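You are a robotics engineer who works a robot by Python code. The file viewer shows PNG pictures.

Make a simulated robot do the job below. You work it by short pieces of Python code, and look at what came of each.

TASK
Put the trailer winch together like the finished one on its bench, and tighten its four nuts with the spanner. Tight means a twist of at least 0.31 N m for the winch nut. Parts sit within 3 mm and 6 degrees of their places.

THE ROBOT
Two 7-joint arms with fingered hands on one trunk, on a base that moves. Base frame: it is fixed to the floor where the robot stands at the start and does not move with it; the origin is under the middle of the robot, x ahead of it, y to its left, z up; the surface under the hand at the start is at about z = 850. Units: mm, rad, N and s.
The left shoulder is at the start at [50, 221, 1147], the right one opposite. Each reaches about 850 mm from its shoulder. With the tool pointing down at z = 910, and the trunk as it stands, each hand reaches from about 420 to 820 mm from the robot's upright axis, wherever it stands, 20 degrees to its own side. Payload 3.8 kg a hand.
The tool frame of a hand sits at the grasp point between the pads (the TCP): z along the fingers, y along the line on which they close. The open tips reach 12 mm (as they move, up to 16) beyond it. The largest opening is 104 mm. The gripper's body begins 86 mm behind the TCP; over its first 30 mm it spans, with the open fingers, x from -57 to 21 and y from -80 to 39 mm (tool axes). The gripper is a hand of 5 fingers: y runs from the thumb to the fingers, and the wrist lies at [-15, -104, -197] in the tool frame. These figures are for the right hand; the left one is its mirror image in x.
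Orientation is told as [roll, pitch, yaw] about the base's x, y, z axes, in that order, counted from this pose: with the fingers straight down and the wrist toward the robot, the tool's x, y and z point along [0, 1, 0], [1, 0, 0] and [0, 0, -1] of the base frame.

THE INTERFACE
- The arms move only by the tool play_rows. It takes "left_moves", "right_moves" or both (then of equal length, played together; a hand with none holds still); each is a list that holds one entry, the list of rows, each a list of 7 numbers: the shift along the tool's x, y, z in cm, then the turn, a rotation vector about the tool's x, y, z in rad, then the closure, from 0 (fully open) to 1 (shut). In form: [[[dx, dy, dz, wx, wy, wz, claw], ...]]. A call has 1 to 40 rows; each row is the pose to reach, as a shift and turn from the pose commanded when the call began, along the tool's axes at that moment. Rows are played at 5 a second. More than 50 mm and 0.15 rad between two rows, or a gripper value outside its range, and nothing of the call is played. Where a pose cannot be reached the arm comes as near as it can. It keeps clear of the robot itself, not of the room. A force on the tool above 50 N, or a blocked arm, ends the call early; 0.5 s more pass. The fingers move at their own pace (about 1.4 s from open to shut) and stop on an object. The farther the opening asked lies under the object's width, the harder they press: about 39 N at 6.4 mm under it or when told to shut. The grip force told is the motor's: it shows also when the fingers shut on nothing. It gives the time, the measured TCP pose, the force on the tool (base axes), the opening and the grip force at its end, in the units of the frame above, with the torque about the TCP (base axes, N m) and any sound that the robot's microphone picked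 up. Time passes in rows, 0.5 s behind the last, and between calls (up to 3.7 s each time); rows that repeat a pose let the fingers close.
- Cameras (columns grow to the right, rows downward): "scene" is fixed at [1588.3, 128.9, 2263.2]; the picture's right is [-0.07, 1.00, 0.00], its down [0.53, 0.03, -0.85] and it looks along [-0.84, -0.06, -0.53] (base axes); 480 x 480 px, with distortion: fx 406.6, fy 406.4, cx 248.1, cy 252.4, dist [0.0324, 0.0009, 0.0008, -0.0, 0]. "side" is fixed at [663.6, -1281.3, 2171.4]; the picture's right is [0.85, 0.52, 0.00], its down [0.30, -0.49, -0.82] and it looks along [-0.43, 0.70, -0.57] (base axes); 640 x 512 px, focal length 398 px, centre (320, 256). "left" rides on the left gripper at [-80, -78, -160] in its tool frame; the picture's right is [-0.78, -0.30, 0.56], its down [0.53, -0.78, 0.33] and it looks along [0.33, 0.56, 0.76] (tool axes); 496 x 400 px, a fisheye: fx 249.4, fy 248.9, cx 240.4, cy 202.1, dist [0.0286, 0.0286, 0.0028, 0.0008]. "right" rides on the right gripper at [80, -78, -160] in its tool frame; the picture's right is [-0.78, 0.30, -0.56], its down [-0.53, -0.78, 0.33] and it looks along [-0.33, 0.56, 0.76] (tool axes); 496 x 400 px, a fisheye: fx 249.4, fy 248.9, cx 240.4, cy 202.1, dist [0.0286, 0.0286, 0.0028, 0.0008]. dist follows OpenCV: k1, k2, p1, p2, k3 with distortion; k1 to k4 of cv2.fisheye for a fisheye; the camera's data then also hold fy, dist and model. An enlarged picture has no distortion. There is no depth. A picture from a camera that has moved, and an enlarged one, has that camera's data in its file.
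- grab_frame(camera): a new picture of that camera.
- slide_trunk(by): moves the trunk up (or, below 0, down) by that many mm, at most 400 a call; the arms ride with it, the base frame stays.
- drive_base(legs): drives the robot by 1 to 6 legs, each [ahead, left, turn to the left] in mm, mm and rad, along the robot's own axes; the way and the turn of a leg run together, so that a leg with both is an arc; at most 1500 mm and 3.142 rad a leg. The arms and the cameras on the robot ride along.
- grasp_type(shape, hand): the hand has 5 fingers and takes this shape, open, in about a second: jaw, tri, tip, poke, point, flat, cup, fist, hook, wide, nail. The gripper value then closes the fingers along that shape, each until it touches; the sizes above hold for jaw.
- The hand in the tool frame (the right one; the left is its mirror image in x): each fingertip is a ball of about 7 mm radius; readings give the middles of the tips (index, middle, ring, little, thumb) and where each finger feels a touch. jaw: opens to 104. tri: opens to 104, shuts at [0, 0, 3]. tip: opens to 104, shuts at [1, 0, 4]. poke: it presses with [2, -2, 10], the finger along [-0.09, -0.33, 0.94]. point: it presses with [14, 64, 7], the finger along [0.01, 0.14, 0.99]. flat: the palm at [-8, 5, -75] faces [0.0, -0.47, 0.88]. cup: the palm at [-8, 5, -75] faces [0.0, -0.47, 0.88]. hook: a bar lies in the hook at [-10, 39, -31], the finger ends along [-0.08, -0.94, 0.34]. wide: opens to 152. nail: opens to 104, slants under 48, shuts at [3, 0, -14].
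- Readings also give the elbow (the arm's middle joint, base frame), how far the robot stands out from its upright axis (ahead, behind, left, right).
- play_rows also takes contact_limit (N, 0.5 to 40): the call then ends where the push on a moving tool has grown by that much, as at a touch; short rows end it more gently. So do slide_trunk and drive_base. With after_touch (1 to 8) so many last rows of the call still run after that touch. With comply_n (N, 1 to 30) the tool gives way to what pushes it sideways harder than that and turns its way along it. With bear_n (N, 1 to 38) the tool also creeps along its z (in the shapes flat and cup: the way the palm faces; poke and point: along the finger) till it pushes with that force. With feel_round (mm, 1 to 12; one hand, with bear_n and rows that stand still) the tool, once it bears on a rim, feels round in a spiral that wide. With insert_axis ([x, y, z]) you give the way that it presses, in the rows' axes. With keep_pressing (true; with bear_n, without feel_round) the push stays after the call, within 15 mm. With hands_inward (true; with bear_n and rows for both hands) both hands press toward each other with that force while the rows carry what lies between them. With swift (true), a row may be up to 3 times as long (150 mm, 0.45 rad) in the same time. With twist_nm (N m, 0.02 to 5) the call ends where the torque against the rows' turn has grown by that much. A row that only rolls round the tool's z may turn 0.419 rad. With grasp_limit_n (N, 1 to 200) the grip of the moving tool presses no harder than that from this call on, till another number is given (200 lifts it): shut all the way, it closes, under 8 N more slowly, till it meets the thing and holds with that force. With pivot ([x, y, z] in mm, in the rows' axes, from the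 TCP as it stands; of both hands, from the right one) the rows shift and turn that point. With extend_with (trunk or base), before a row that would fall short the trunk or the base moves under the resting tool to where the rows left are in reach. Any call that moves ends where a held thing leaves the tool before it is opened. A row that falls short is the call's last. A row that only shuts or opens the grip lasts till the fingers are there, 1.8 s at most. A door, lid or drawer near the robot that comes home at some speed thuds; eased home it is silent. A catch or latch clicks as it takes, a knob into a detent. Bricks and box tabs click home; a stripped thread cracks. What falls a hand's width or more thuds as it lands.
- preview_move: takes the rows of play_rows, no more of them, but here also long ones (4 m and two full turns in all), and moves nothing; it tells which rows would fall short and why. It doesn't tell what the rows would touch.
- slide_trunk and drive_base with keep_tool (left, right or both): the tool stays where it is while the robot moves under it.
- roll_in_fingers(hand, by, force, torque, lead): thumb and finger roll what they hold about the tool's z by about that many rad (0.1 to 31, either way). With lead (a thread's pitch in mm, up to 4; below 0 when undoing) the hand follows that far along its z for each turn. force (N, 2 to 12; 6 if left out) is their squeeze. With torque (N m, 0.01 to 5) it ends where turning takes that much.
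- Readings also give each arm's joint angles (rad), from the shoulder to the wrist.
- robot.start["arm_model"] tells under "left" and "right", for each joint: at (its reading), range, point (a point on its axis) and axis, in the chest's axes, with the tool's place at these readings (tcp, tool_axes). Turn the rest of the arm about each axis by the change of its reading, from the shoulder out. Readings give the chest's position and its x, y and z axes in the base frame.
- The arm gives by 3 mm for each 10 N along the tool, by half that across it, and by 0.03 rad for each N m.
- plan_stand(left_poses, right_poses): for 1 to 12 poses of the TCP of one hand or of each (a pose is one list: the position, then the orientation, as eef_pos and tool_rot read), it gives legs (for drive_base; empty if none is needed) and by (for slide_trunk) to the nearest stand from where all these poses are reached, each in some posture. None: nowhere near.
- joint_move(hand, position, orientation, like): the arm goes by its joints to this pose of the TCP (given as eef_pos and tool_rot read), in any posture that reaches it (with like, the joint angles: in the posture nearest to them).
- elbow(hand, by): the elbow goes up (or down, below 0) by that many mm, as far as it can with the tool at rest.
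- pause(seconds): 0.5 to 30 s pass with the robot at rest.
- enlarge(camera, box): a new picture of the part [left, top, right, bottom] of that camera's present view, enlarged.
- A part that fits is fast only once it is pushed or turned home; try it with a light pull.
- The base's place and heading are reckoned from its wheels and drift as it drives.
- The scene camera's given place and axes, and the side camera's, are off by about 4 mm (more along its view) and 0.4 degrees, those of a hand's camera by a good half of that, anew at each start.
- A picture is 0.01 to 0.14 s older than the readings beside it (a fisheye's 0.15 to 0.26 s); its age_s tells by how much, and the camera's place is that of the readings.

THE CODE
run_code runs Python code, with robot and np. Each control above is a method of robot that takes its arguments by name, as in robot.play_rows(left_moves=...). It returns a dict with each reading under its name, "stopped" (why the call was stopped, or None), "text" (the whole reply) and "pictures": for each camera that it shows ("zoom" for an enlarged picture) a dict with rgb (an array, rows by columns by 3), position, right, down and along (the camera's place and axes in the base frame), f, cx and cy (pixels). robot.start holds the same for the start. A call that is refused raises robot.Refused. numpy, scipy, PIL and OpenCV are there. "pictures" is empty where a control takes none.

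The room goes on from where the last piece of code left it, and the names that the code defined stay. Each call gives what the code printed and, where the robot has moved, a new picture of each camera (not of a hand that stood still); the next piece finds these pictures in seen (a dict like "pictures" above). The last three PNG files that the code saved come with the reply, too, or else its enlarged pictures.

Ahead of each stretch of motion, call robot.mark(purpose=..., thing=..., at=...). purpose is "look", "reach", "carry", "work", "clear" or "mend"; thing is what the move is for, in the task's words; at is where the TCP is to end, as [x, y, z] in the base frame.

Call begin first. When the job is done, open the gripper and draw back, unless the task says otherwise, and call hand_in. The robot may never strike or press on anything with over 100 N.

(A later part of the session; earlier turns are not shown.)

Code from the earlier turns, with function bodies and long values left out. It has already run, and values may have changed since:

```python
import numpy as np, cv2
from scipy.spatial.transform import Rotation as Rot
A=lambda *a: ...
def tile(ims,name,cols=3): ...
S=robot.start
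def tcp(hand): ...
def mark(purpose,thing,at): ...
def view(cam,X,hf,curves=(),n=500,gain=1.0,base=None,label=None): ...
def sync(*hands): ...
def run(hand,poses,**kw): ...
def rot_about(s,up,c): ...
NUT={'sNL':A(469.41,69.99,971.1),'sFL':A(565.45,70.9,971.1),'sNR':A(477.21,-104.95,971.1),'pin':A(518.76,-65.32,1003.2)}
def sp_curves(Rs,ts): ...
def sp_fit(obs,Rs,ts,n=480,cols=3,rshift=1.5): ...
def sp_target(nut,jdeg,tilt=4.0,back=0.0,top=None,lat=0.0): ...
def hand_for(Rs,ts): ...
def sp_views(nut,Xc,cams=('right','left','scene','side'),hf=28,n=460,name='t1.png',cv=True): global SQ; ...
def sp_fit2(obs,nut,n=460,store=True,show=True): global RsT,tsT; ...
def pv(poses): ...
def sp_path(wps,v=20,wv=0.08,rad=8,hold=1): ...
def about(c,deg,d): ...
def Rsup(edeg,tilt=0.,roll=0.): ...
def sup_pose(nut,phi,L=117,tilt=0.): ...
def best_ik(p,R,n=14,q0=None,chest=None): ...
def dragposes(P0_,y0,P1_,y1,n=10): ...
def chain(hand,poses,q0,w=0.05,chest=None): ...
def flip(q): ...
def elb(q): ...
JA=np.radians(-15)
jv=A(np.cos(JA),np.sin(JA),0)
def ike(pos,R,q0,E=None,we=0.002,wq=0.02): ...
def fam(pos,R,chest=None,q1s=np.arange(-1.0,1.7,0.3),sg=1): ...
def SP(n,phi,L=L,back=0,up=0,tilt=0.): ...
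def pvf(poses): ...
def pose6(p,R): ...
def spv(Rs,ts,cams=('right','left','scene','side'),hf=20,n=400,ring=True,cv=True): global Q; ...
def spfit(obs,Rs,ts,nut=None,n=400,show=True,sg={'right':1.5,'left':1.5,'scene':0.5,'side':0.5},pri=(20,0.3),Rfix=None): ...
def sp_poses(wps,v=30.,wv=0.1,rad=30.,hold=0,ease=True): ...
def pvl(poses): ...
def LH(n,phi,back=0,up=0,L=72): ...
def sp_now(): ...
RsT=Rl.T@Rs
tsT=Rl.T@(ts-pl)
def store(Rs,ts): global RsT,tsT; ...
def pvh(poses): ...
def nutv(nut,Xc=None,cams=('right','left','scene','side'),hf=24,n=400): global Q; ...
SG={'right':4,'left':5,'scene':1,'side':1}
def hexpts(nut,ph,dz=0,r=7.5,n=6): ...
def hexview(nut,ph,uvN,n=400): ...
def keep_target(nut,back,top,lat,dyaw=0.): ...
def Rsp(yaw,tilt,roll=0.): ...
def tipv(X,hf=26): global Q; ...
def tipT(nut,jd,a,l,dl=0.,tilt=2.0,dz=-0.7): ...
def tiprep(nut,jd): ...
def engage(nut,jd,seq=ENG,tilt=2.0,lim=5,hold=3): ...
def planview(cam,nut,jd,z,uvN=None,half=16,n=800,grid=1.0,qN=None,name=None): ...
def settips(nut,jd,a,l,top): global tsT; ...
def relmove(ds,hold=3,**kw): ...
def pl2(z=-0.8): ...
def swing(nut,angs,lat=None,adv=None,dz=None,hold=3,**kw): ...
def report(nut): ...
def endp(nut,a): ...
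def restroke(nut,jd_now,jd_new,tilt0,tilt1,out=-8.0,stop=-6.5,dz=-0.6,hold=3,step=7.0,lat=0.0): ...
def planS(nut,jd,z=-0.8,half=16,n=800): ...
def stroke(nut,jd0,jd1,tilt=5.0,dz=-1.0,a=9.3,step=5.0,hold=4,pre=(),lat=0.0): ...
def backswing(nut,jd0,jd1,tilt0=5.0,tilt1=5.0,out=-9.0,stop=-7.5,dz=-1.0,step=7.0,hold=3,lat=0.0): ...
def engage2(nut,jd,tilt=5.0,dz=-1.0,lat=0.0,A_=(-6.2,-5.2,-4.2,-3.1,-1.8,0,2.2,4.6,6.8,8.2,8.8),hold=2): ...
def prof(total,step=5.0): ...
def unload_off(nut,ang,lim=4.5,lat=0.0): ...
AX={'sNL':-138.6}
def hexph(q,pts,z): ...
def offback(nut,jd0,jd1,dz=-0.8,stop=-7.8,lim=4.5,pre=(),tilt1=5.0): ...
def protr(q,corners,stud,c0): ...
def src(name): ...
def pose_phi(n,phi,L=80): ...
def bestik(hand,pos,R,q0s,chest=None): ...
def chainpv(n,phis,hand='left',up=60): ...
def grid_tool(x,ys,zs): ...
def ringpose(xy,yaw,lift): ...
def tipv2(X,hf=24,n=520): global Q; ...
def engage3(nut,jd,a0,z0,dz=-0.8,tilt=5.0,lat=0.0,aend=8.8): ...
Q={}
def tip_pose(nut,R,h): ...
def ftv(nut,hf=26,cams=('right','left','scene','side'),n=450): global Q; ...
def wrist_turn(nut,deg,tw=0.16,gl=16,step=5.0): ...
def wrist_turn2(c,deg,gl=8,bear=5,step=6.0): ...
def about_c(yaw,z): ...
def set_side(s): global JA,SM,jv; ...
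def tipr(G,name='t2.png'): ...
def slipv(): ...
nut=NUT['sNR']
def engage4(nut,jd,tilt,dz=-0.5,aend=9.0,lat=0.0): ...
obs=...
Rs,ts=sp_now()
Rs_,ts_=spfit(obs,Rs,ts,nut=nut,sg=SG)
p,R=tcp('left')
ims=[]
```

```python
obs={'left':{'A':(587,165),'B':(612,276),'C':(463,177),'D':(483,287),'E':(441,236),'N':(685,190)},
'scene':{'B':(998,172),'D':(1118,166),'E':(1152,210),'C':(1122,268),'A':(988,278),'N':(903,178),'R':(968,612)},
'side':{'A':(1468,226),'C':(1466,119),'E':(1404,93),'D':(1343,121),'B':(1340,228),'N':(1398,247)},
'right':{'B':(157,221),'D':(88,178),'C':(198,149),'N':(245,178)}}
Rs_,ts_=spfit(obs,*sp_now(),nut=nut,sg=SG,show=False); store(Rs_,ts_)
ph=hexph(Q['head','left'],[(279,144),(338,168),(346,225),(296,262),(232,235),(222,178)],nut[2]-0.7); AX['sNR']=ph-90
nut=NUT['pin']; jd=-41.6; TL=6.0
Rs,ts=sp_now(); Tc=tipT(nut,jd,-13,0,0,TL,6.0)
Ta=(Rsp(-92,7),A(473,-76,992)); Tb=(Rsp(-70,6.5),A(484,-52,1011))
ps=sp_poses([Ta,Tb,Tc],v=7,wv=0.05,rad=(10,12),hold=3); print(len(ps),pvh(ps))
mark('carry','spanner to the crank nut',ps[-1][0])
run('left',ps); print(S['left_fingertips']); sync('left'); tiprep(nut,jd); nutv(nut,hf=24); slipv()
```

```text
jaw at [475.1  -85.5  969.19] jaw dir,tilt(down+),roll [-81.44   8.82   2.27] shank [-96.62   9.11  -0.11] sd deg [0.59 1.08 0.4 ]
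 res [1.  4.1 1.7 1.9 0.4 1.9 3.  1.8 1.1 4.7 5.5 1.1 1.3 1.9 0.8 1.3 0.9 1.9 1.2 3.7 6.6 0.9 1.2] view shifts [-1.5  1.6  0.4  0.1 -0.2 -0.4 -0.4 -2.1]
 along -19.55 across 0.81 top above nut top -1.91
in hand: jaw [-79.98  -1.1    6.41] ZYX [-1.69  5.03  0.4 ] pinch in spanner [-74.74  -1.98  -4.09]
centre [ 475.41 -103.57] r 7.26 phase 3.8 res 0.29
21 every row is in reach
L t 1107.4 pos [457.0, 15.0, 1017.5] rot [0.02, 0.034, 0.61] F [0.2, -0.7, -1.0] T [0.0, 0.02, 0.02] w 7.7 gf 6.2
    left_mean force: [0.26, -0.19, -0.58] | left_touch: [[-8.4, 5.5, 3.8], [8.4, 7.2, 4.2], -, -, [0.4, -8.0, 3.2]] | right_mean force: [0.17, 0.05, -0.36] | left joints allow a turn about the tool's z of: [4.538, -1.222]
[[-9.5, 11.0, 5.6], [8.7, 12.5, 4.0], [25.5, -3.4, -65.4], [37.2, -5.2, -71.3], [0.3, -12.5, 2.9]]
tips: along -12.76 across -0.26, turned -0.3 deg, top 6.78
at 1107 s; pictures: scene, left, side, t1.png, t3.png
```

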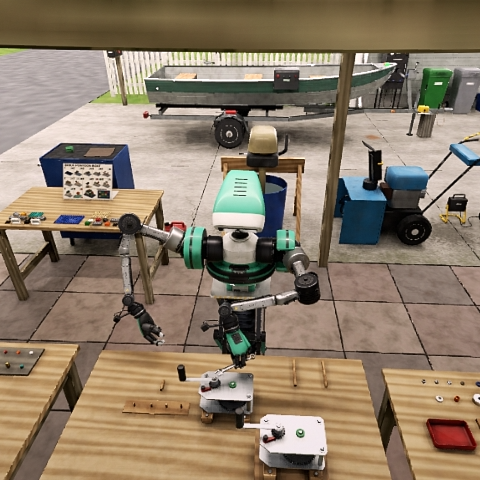

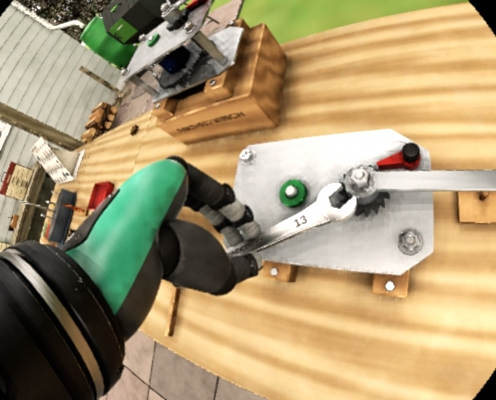

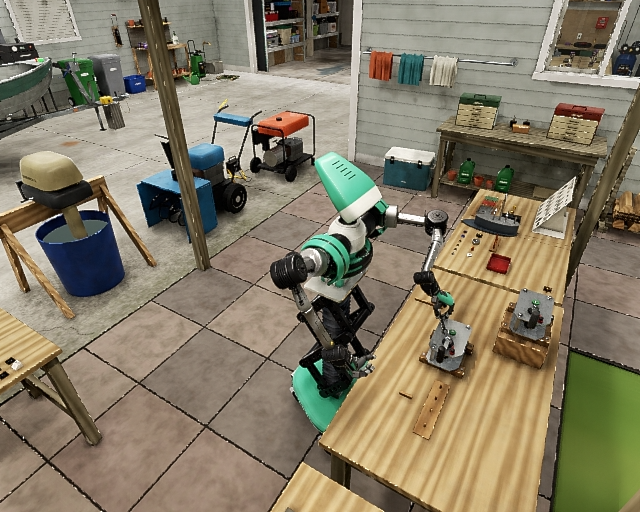

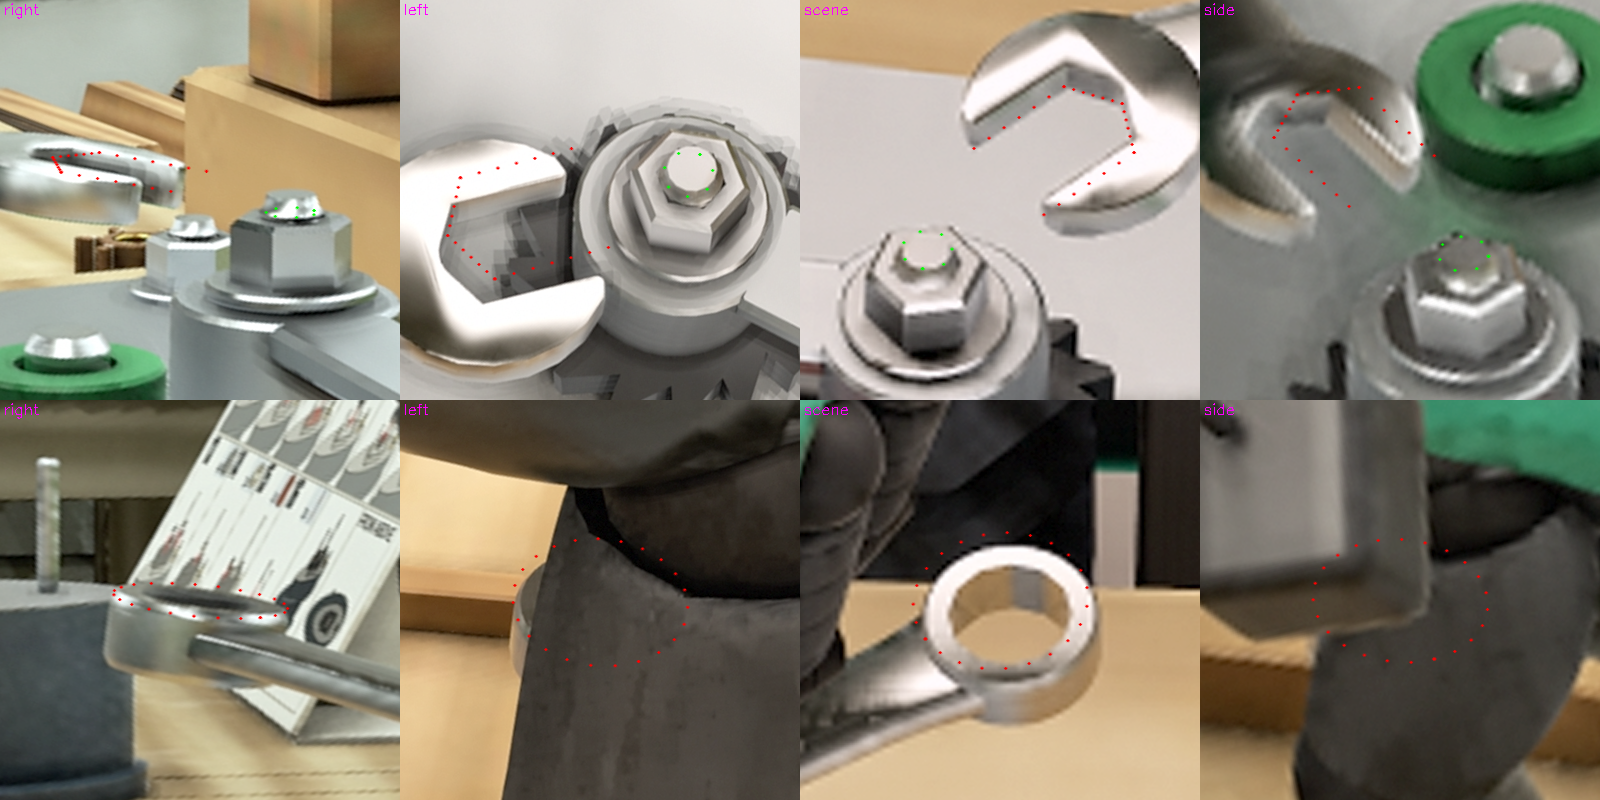

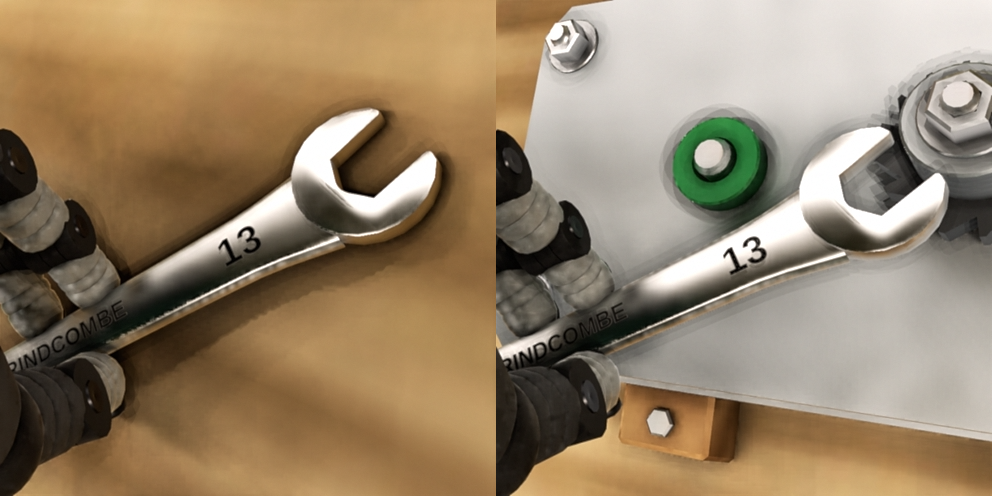

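```python
obs={'left':{'A':(565,176),'B':(603,278),'C':(448,201),'D':(484,303),'E':(437,260),'N':(692,168)},
'scene':{'B':(967,125),'D':(1064,63),'E':(1121,80),'C':(1134,138),'A':(1042,211),'N':(927,247),'R':(1012,610)},
'side':{'A':(1417,165),'C':(1330,100),'E':(1272,106),'D':(1250,146),'B':(1314,214),'N':(1466,253)},
'right':{'A':(184,168),'B':(140,187),'N':(293,197),'R':(197,601)}}
Rs_,ts_=spfit(obs,*sp_now(),nut=nut,sg=SG); store(Rs_,ts_); tiprep(nut,jd)
ims=[]
for c in ('left','right','scene'):
    im,q=view(c,nut-[0,0,2],12,[],n=500,gain=1.15); ims.append(im); Q['f',c]=q
tile(ims,'t1.png',3)
p,R=tcp('left'); ims=[]
for c in ('right','left','scene'):
    im,q=view(c,p+R@A(0,0,3),24,[],n=520,gain=1.4); ims.append(im)
tile(ims,'t3.png',3)
```

```text
jaw at [ 497.88  -50.97 1008.9 ] jaw dir,tilt(down+),roll [-43.49   6.    -0.93] shank [-58.56   5.55  -2.46] sd deg [0.42 0.65 0.19]
 res [0.7 3.9 4.7 1.3 1.  1.  3.3 1.5 2.4 2.1 9.3 0.8 0.4 6.3 1.6 1.5 2.2 2.3 1.7 1.9 2.8 0.3 0.1] view shifts [ 0.4 -0.7 -0.1 -0.3  0.5  0.3  0.2 -1.8]
 along -25.02 across -3.96 top above nut top 5.70
in hand: jaw [-78.32  -4.47   7.64] ZYX [-3.3   4.67 -0.51] pinch in spanner [-73.84  -0.5   -2.63]
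tips: along -15.20 across -3.46, turned -1.9 deg, top 5.70
at 1107 s; pictures: t2.png, t1.png, t3.png
```

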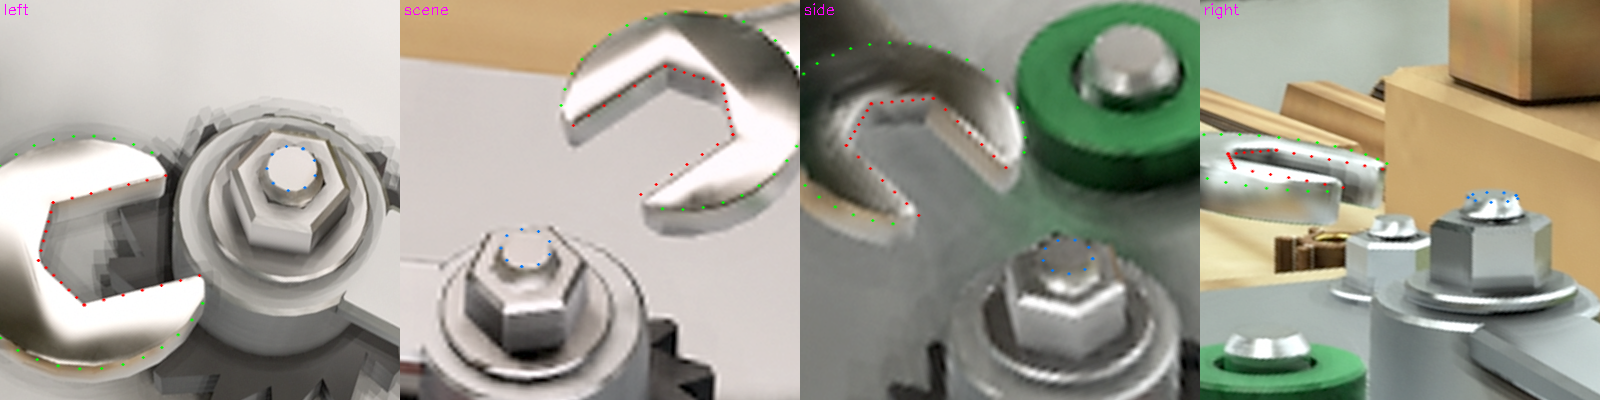

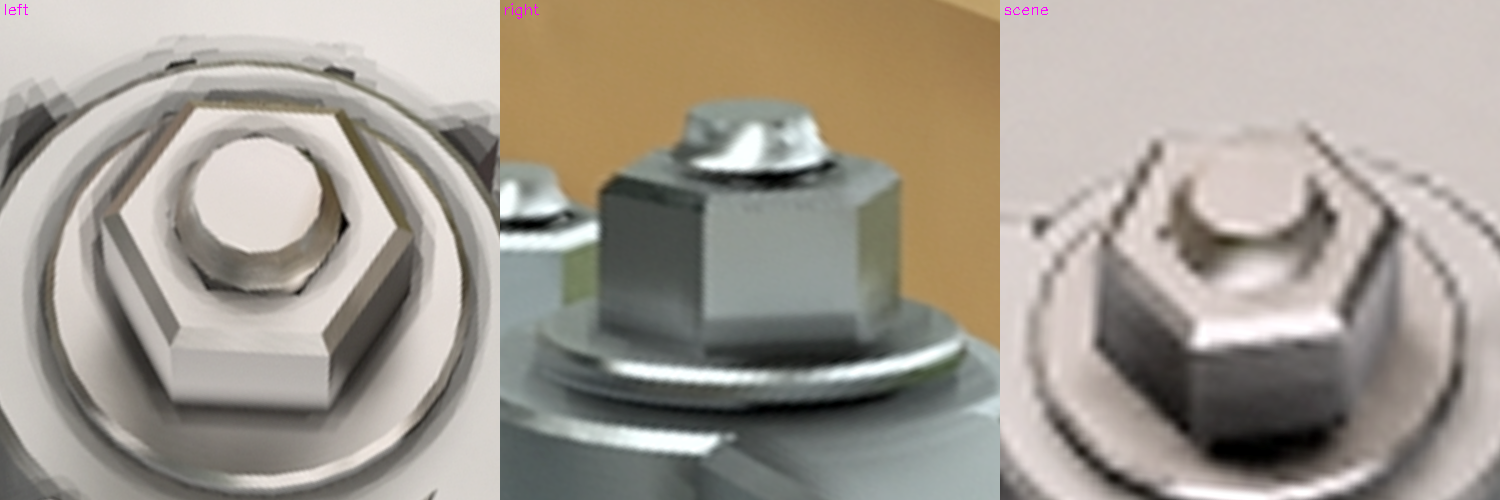

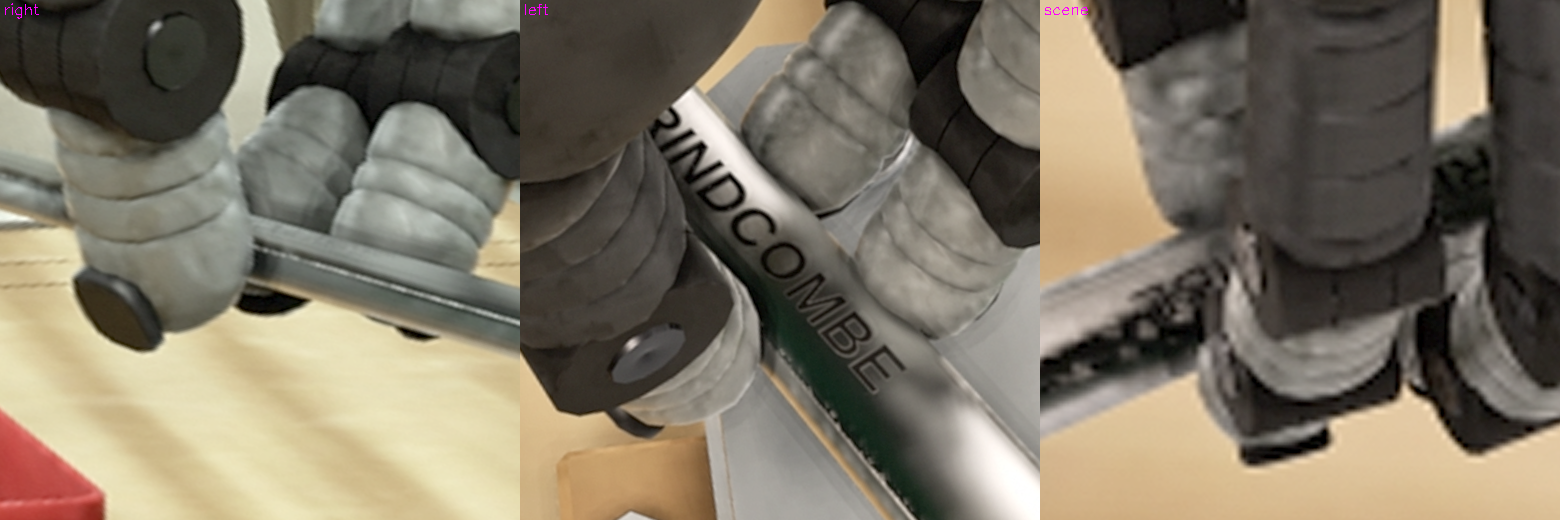

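```python
p1=hexph(Q['f','left'],[(103,219),(171,346),(329,355),(413,235),(343,106),(187,100)],nut[2]-0.7)
jd=round((p1+48.4)/2-90,1); print(jd); TL=5.5
ps=sp_poses([tipT(nut,jd,-8.7,0,0,TL,0.3)],v=2.6,wv=0.02,hold=3); print(len(ps))
mark('work','spanner onto the crank nut',ps[-1][0])
run('left',ps,contact_limit=2.5); print(S['left_fingertips']); sync('left'); tiprep(nut,jd); nutv(nut,hf=22)
```

```text
centre [519.53 -65.41] r 7.49 phase 48.3 res 0.12
-41.6
9
L t 1109.4 pos [461.1, 11.5, 1012.6] rot [0.011, 0.018, 0.644] F [-0.1, 0.2, -0.8] T [-0.01, -0.01, -0.02] w 8.2 gf 5.5
    left_mean force: [0.17, 0.08, -0.8] | left_touch: [[-7.3, 6.4, 3.9], [9.3, 5.8, 4.5], -, -, [-1.4, -7.1, 3.0]] | right_mean force: [0.09, 0.15, 0.3] | left joints allow a turn about the tool's z of: [4.538, -1.222]
[[-9.5, 11.0, 5.6], [8.7, 12.5, 4.0], [25.5, -3.4, -65.4], [37.2, -5.2, -71.3], [-1.0, -12.9, 3.1]]
tips: along -8.54 across -0.55, turned 0.2 deg, top 1.09
at 1109 s; pictures: scene, left, side, t1.png
```

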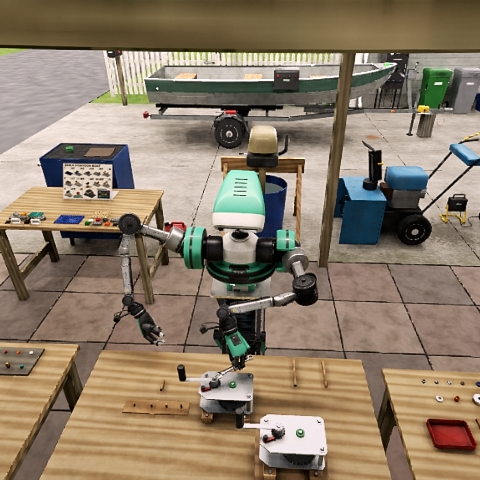

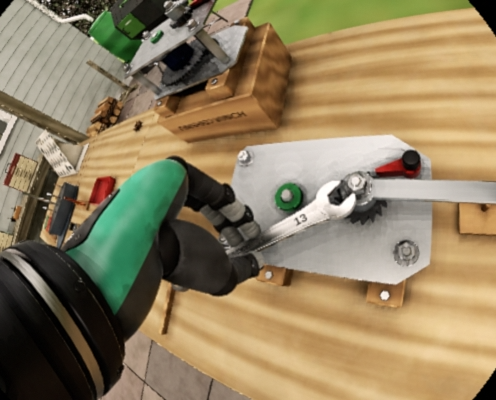

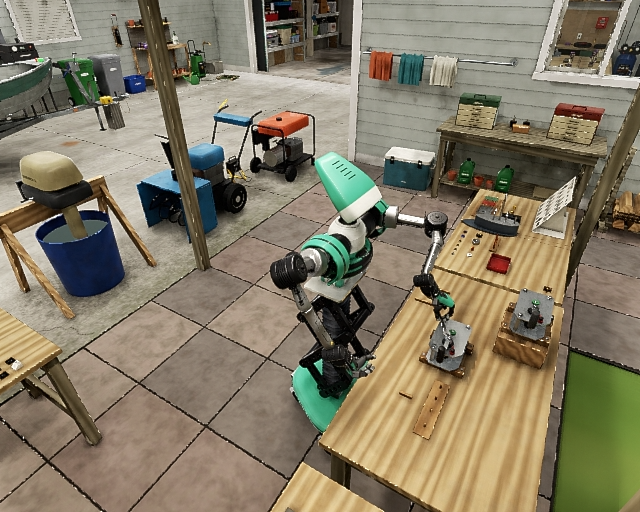

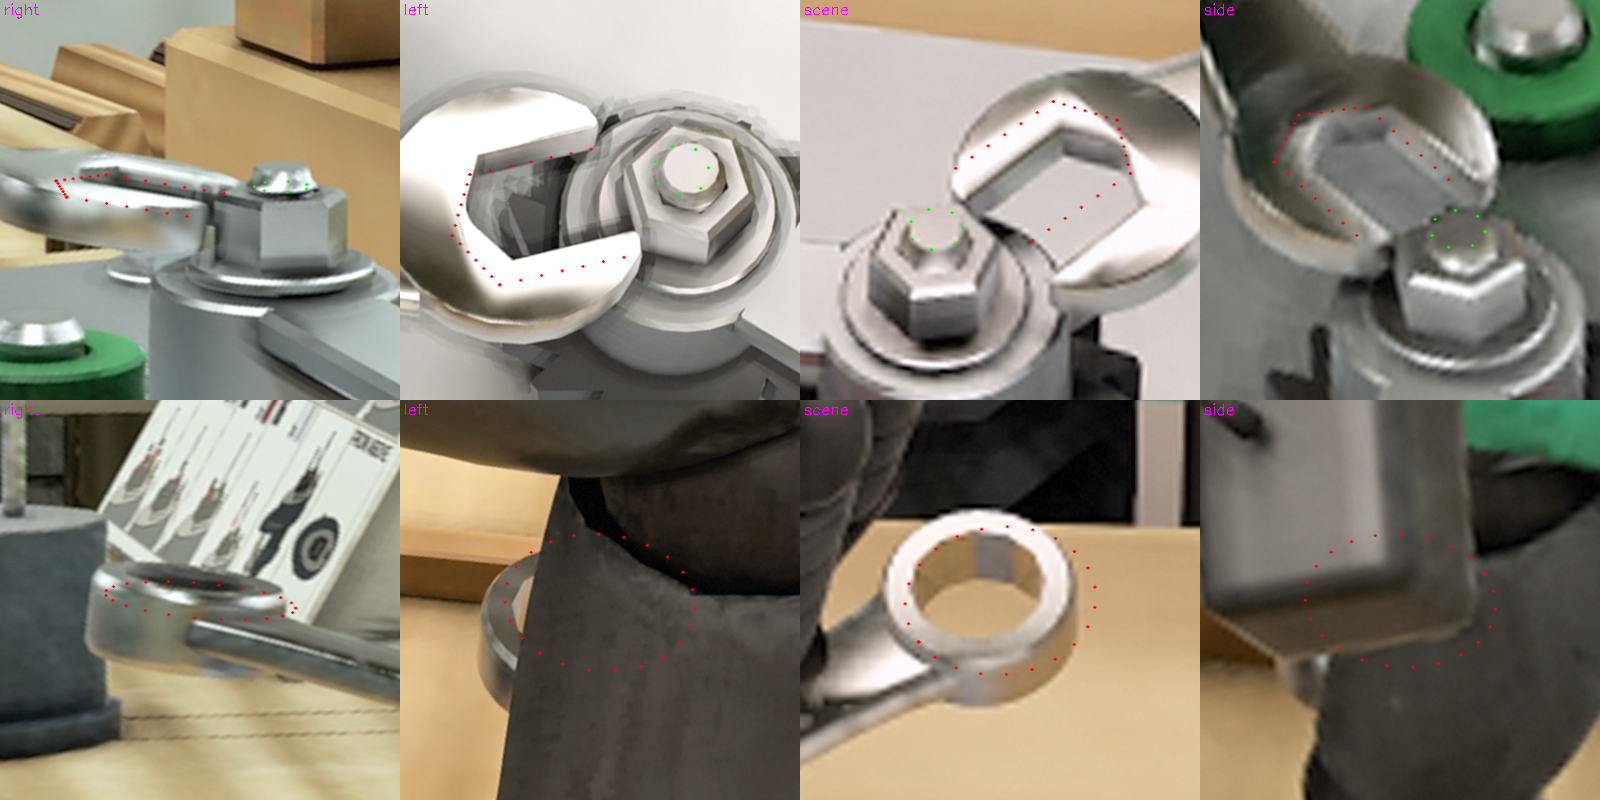

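```python
obs={'left':{'A':(596,126),'B':(639,233),'C':(477,154),'D':(513,260),'E':(466,212),'N':(692,171)},
'scene':{'B':(957,204),'D':(1061,130),'E':(1121,146),'C':(1143,201),'A':(1052,272),'N':(933,231),'R':(980,580)},
'side':{'A':(1484,192),'C':(1388,107),'E':(1327,115),'D':(1305,155),'B':(1390,240),'N':(1462,226)},
'right':{'B':(203,203),'N':(283,167),'R':(188,583)}}
Rs_,ts_=spfit(obs,*sp_now(),nut=nut,sg=SG); store(Rs_,ts_); tiprep(nut,jd); slipv()
```

```text
jaw at [ 507.19  -51.51 1002.94] jaw dir,tilt(down+),roll [-39.23   6.4   -1.65] shank [-54.3    5.76  -3.26] sd deg [0.55 0.8  0.25]
 res [0.7 4.5 1.6 0.2 1.8 1.1 4.5 0.3 2.1 0.8 2.7 0.3 1.  6.6 2.5 0.2 3.4 2.7 2.1 2.3 1.  0.9] view shifts [ 1.3  0.  -0.3  0.2  0.5  0.2  0.1 -2.1]
 along -17.69 across 3.38 top above nut top -0.26
in hand: jaw [-78.36  -1.15   8.93] ZYX [-1.1   5.26 -2.22] pinch in spanner [-73.21  -1.12  -2.19]
tips: along -7.89 across 3.06, turned 2.4 deg, top -0.26
at 1109 s; pictures: t2.png, t3.png
```

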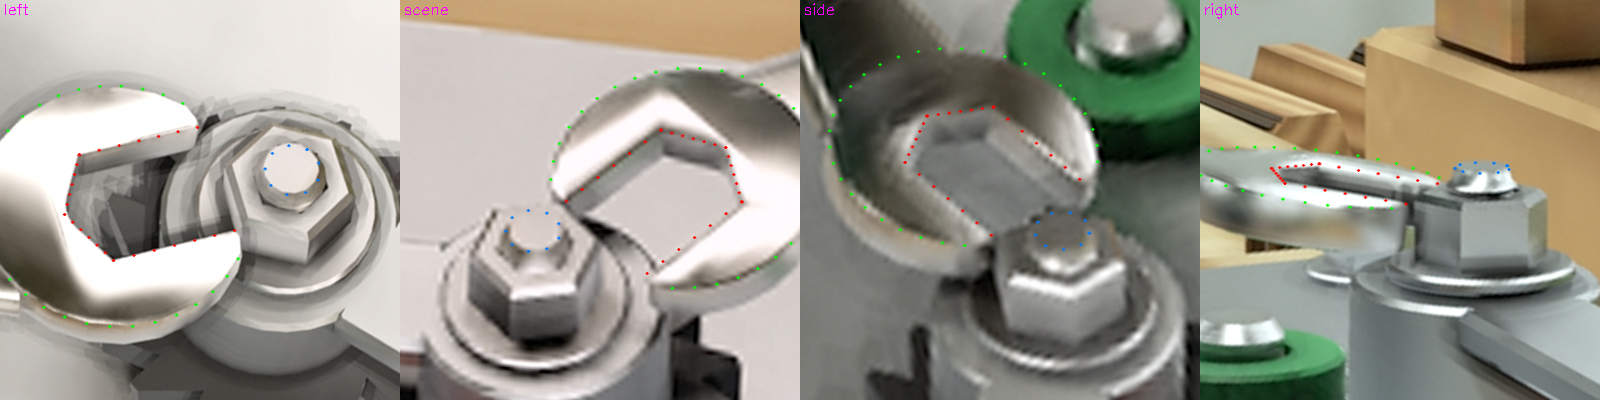

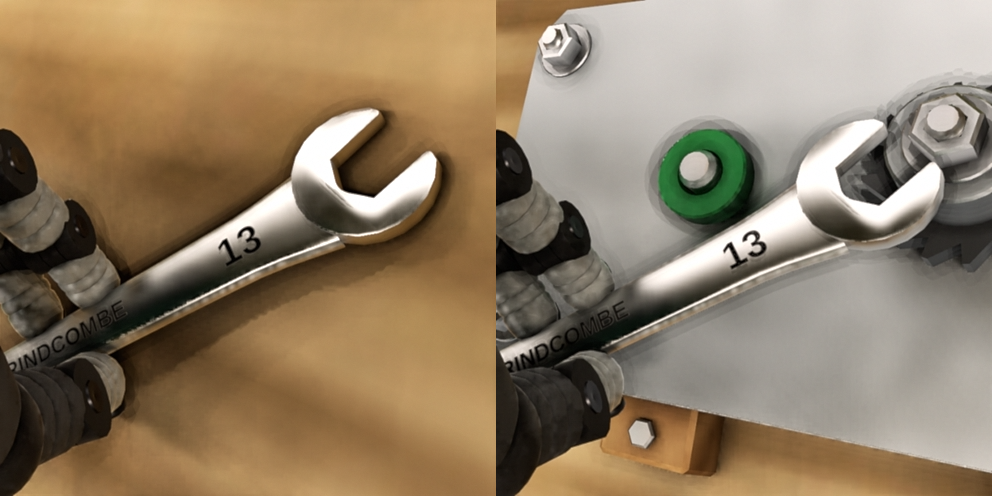

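```python
Rs,ts=sp_now(); R1=Rot.from_euler('z',np.radians(-2.4)).as_matrix()@Rs
j=np.radians(jd); u=A(np.cos(j),np.sin(j),0); w=A(-np.sin(j),np.cos(j),0)
def at_(a,l,dz,R_): t=nut+a*u+l*w-R_@(10*jv); t[2]=nut[2]+dz; return hand_for(R_,t)+(1.0,)
ps=[at_(-8,2.0,0.1,Rot.from_euler('z',np.radians(-0.8)).as_matrix()@Rs),at_(-8,0.8,0.3,Rot.from_euler('z',np.radians(-1.8)).as_matrix()@Rs),at_(-7.6,0,0.3,R1)]
ps+=[at_(a,0,0.3,R1) for a in (-6.6,-5.5,-4.4,-3.2,-1.8,0,2.2,4.6,6.8,8.2,8.8,8.8,8.8)]
mark('work','spanner onto the crank nut',ps[-1][0])
run('left',ps,contact_limit=3.0); report(nut); tiprep(nut,jd); nutv(nut,hf=22)
```

```text
L t 1112.8 pos [475.4, 1.6, 1013.2] rot [0.012, 0.019, 0.6] F [-0.8, 0.0, -0.5] T [0.02, 0.0, -0.01] w 9.2 gf 5.8
    left_mean force: [0.08, 0.56, -0.94] | left_touch: [[-8.3, 6.1, 4.1], [8.9, 5.9, 2.8], -, -, [-1.0, -8.5, 2.8]] | right_mean force: [0.02, -0.25, 0.4] | left joints allow a turn about the tool's z of: [4.363, -1.396]
jaw dir -41.7 | force along -0.31 across 0.47 z -0.94 (mean) | torque about nut -0.040 (force part -0.030) | centre along -1.4 across 1.2 top 0.0 [[-8.1, 11.4, 5.0], [9.3, 10.5, 4.6], [0.1, -13.1, 2.9]]
tips: along 8.57 across 1.15, turned -0.1 deg, top 0.04
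at 1113 s; pictures: scene, left, side, t1.png
```

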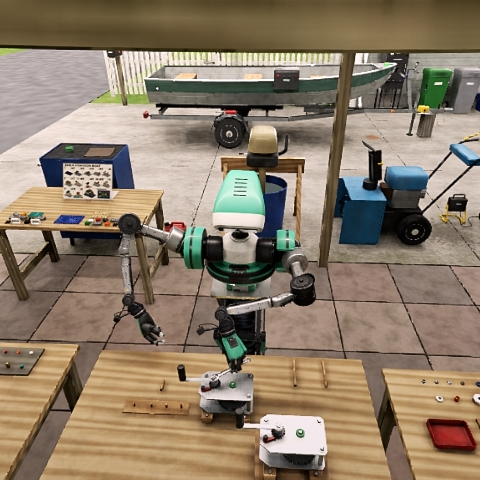

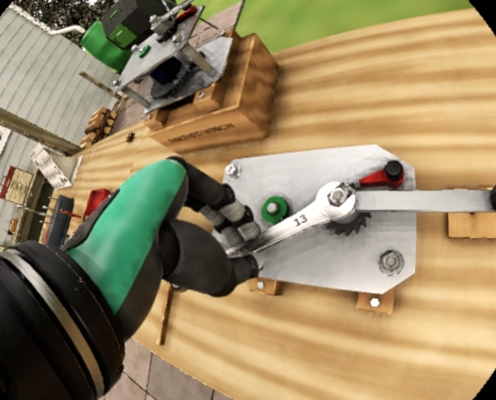

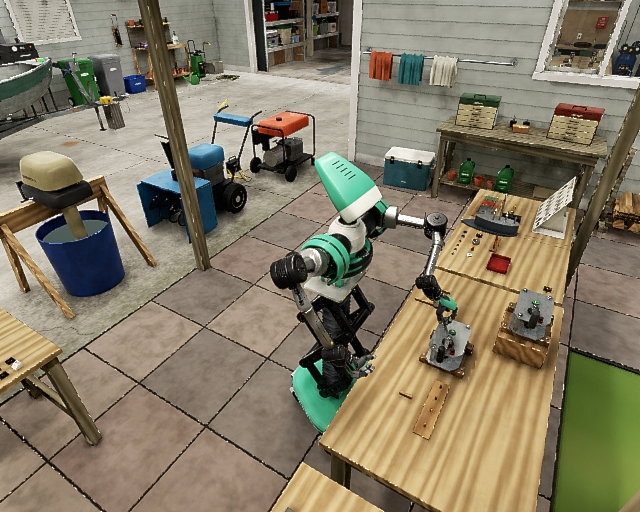

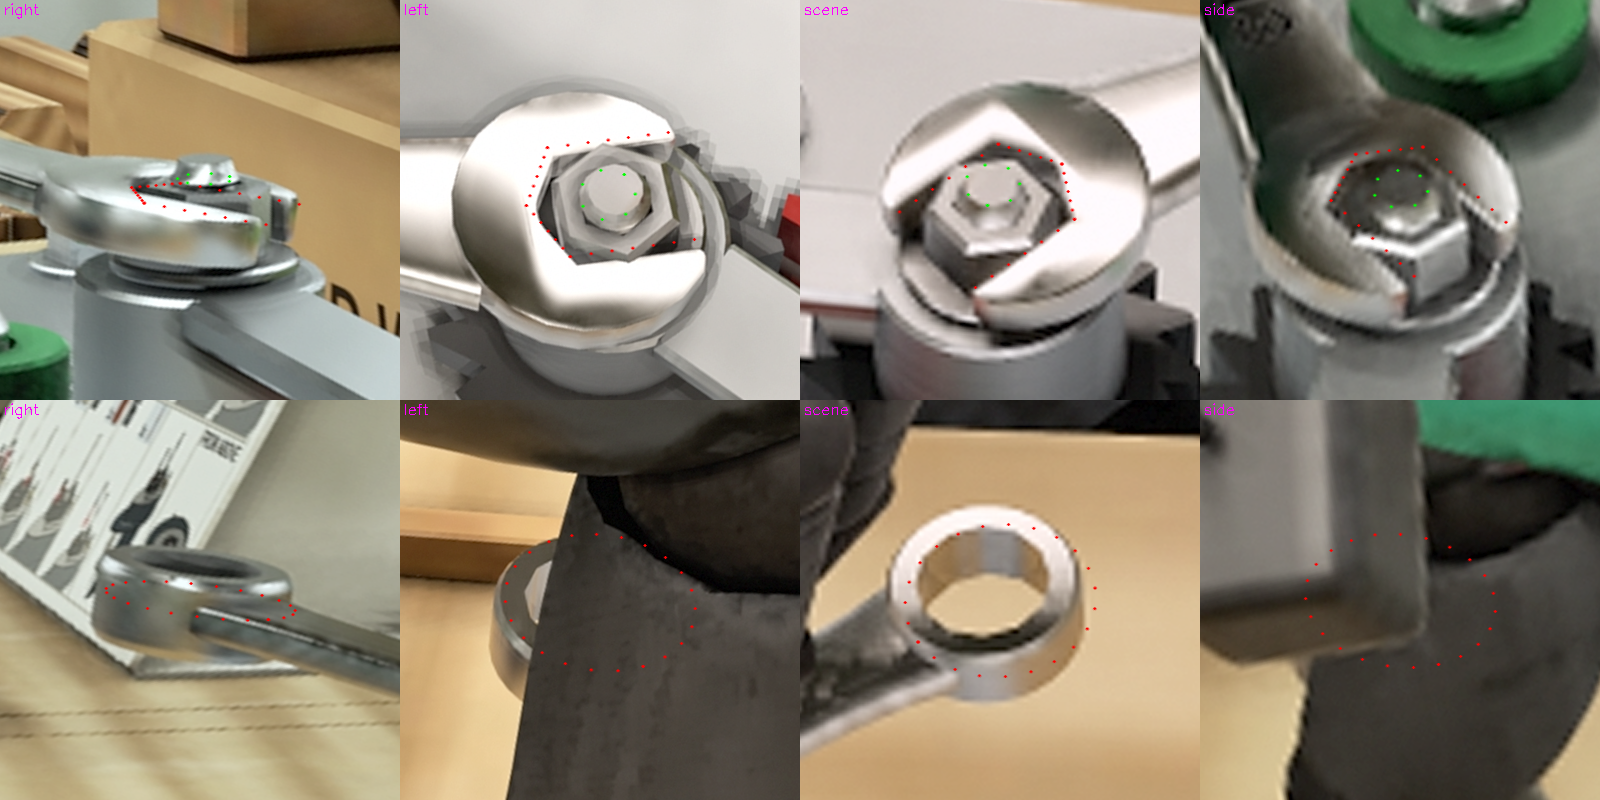

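```python
def swing2(nut,angs,pitch=None,dz=None,adv=None,lat=None,hold=3,**kw):
    """as swing; pitch (deg) tips the hand head-side down about the pinch while the spanner stays"""
    global RsT,tsT
    p,R=tcp('left'); Rs,ts=sp_now(); jj=Rs@jv; j0=np.arctan2(jj[1],jj[0]); ps=[]; pin_=p+R@A(0,-1,3.8)
    for i,a in enumerate(angs):
        g=lambda v: 0. if v is None else v[min(i,len(v)-1)]
        Dp=Rot.from_rotvec(Rs[:,1]*np.radians(g(pitch))).as_matrix(); p_=pin_+Dp@(p-pin_); R_=Dp@R
        D=Rot.from_euler('z',np.radians(a)).as_matrix(); j=j0+np.radians(a); u=A(np.cos(j),np.sin(j),0); w=A(-np.sin(j),np.cos(j),0)
        ps.append((nut+D@(p_-nut)+g(lat)*w+g(adv)*u+[0,0,g(dz)],D@R_,1.0))
    ps+=[ps[-1]]*hold; run('left',ps,**kw)
    if pitch is not None: RsT=R_.T@Rs; tsT=R_.T@(ts-p_)
    return report(nut)
obs={'left':{'A':(674,137),'B':(703,250),'C':(554,155),'D':(577,264),'E':(536,213),'N':(607,192)},
'scene':{'B':(889,214),'D':(993,141),'E':(1056,158),'C':(1075,217),'A':(977,294),'N':(992,185),'R':(985,578)},
'side':{'A':(1511,224),'D':(1329,204),'B':(1401,297),'N':(1400,188)},
'right':{'B':(263,227),'N':(205,159),'R':(193,564)}}
Rs_,ts_=spfit(obs,*sp_now(),nut=nut,sg=SG,show=False); store(Rs_,ts_)
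mark('work','crank nut (tighten with the spanner)',endp(nut,-60))
angs=np.r_[0,0,0,prof(-60)]
jn_=swing2(nut,angs,pitch=[1.3,3.0,4.6,5.5],dz=[-0.6,-1.3,-1.8,-2.0],adv=[0,0.2,0.3],contact_limit=7,hold=4)
nutv(nut,hf=22)
p,R=tcp('left'); ims=[]
for c in ('right','left','scene'):
    im,q=view(c,p+R@A(0,0,3),24,[],n=520,gain=1.4); ims.append(im)
tile(ims,'t3.png',3)
```

```text
jaw at [ 518.09  -64.16 1001.96] jaw dir,tilt(down+),roll [-41.33   7.41   0.51] shank [-56.45   7.29  -1.44] sd deg [0.87 1.36 0.25]
 res [2.1 2.3 0.5 0.9 2.  4.9 3.2 2.1 2.5 2.7 3.5 2.1 0.7 4.2 3.  5.2 1.4 2.  3.1 0.1] view shifts [ 0.6 -0.3  0.1 -0.4  0.1 -0.4 -0.1 -1.7]
 along -1.27 across 0.43 top above nut top -1.24
in hand: jaw [-78.64  -1.83  10.21] ZYX [-0.72  6.7  -0.39] pinch in spanner [-74.87   0.07  -2.49]
L t 1117.9 pos [554.7, 5.7, 1011.4] rot [0.105, 0.016, -0.448] F [0.7, 1.7, 0.5] T [-0.01, 0.03, -0.01] w 6.9 gf 5.7
    left_mean force: [-0.38, 2.17, -0.27] | left_touch: [[-8.7, 4.7, 4.1], [9.2, 4.5, 4.2], -, -, [-0.2, -8.4, 3.9]] | right_mean force: [0.07, -0.26, 0.22] | left joints allow a turn about the tool's z of: [1.571, -1.92]
jaw dir -101.3 | force along -2.05 across -0.80 z -0.27 (mean) | torque about nut 0.094 (force part 0.104) | centre along -0.9 across 0.1 top -2.2 [[-8.8, 10.0, 5.3], [9.3, 10.5, 4.6], [-0.6, -14.4, 2.8]]
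at 1118 s; pictures: scene, left, side, t1.png, t3.png
```

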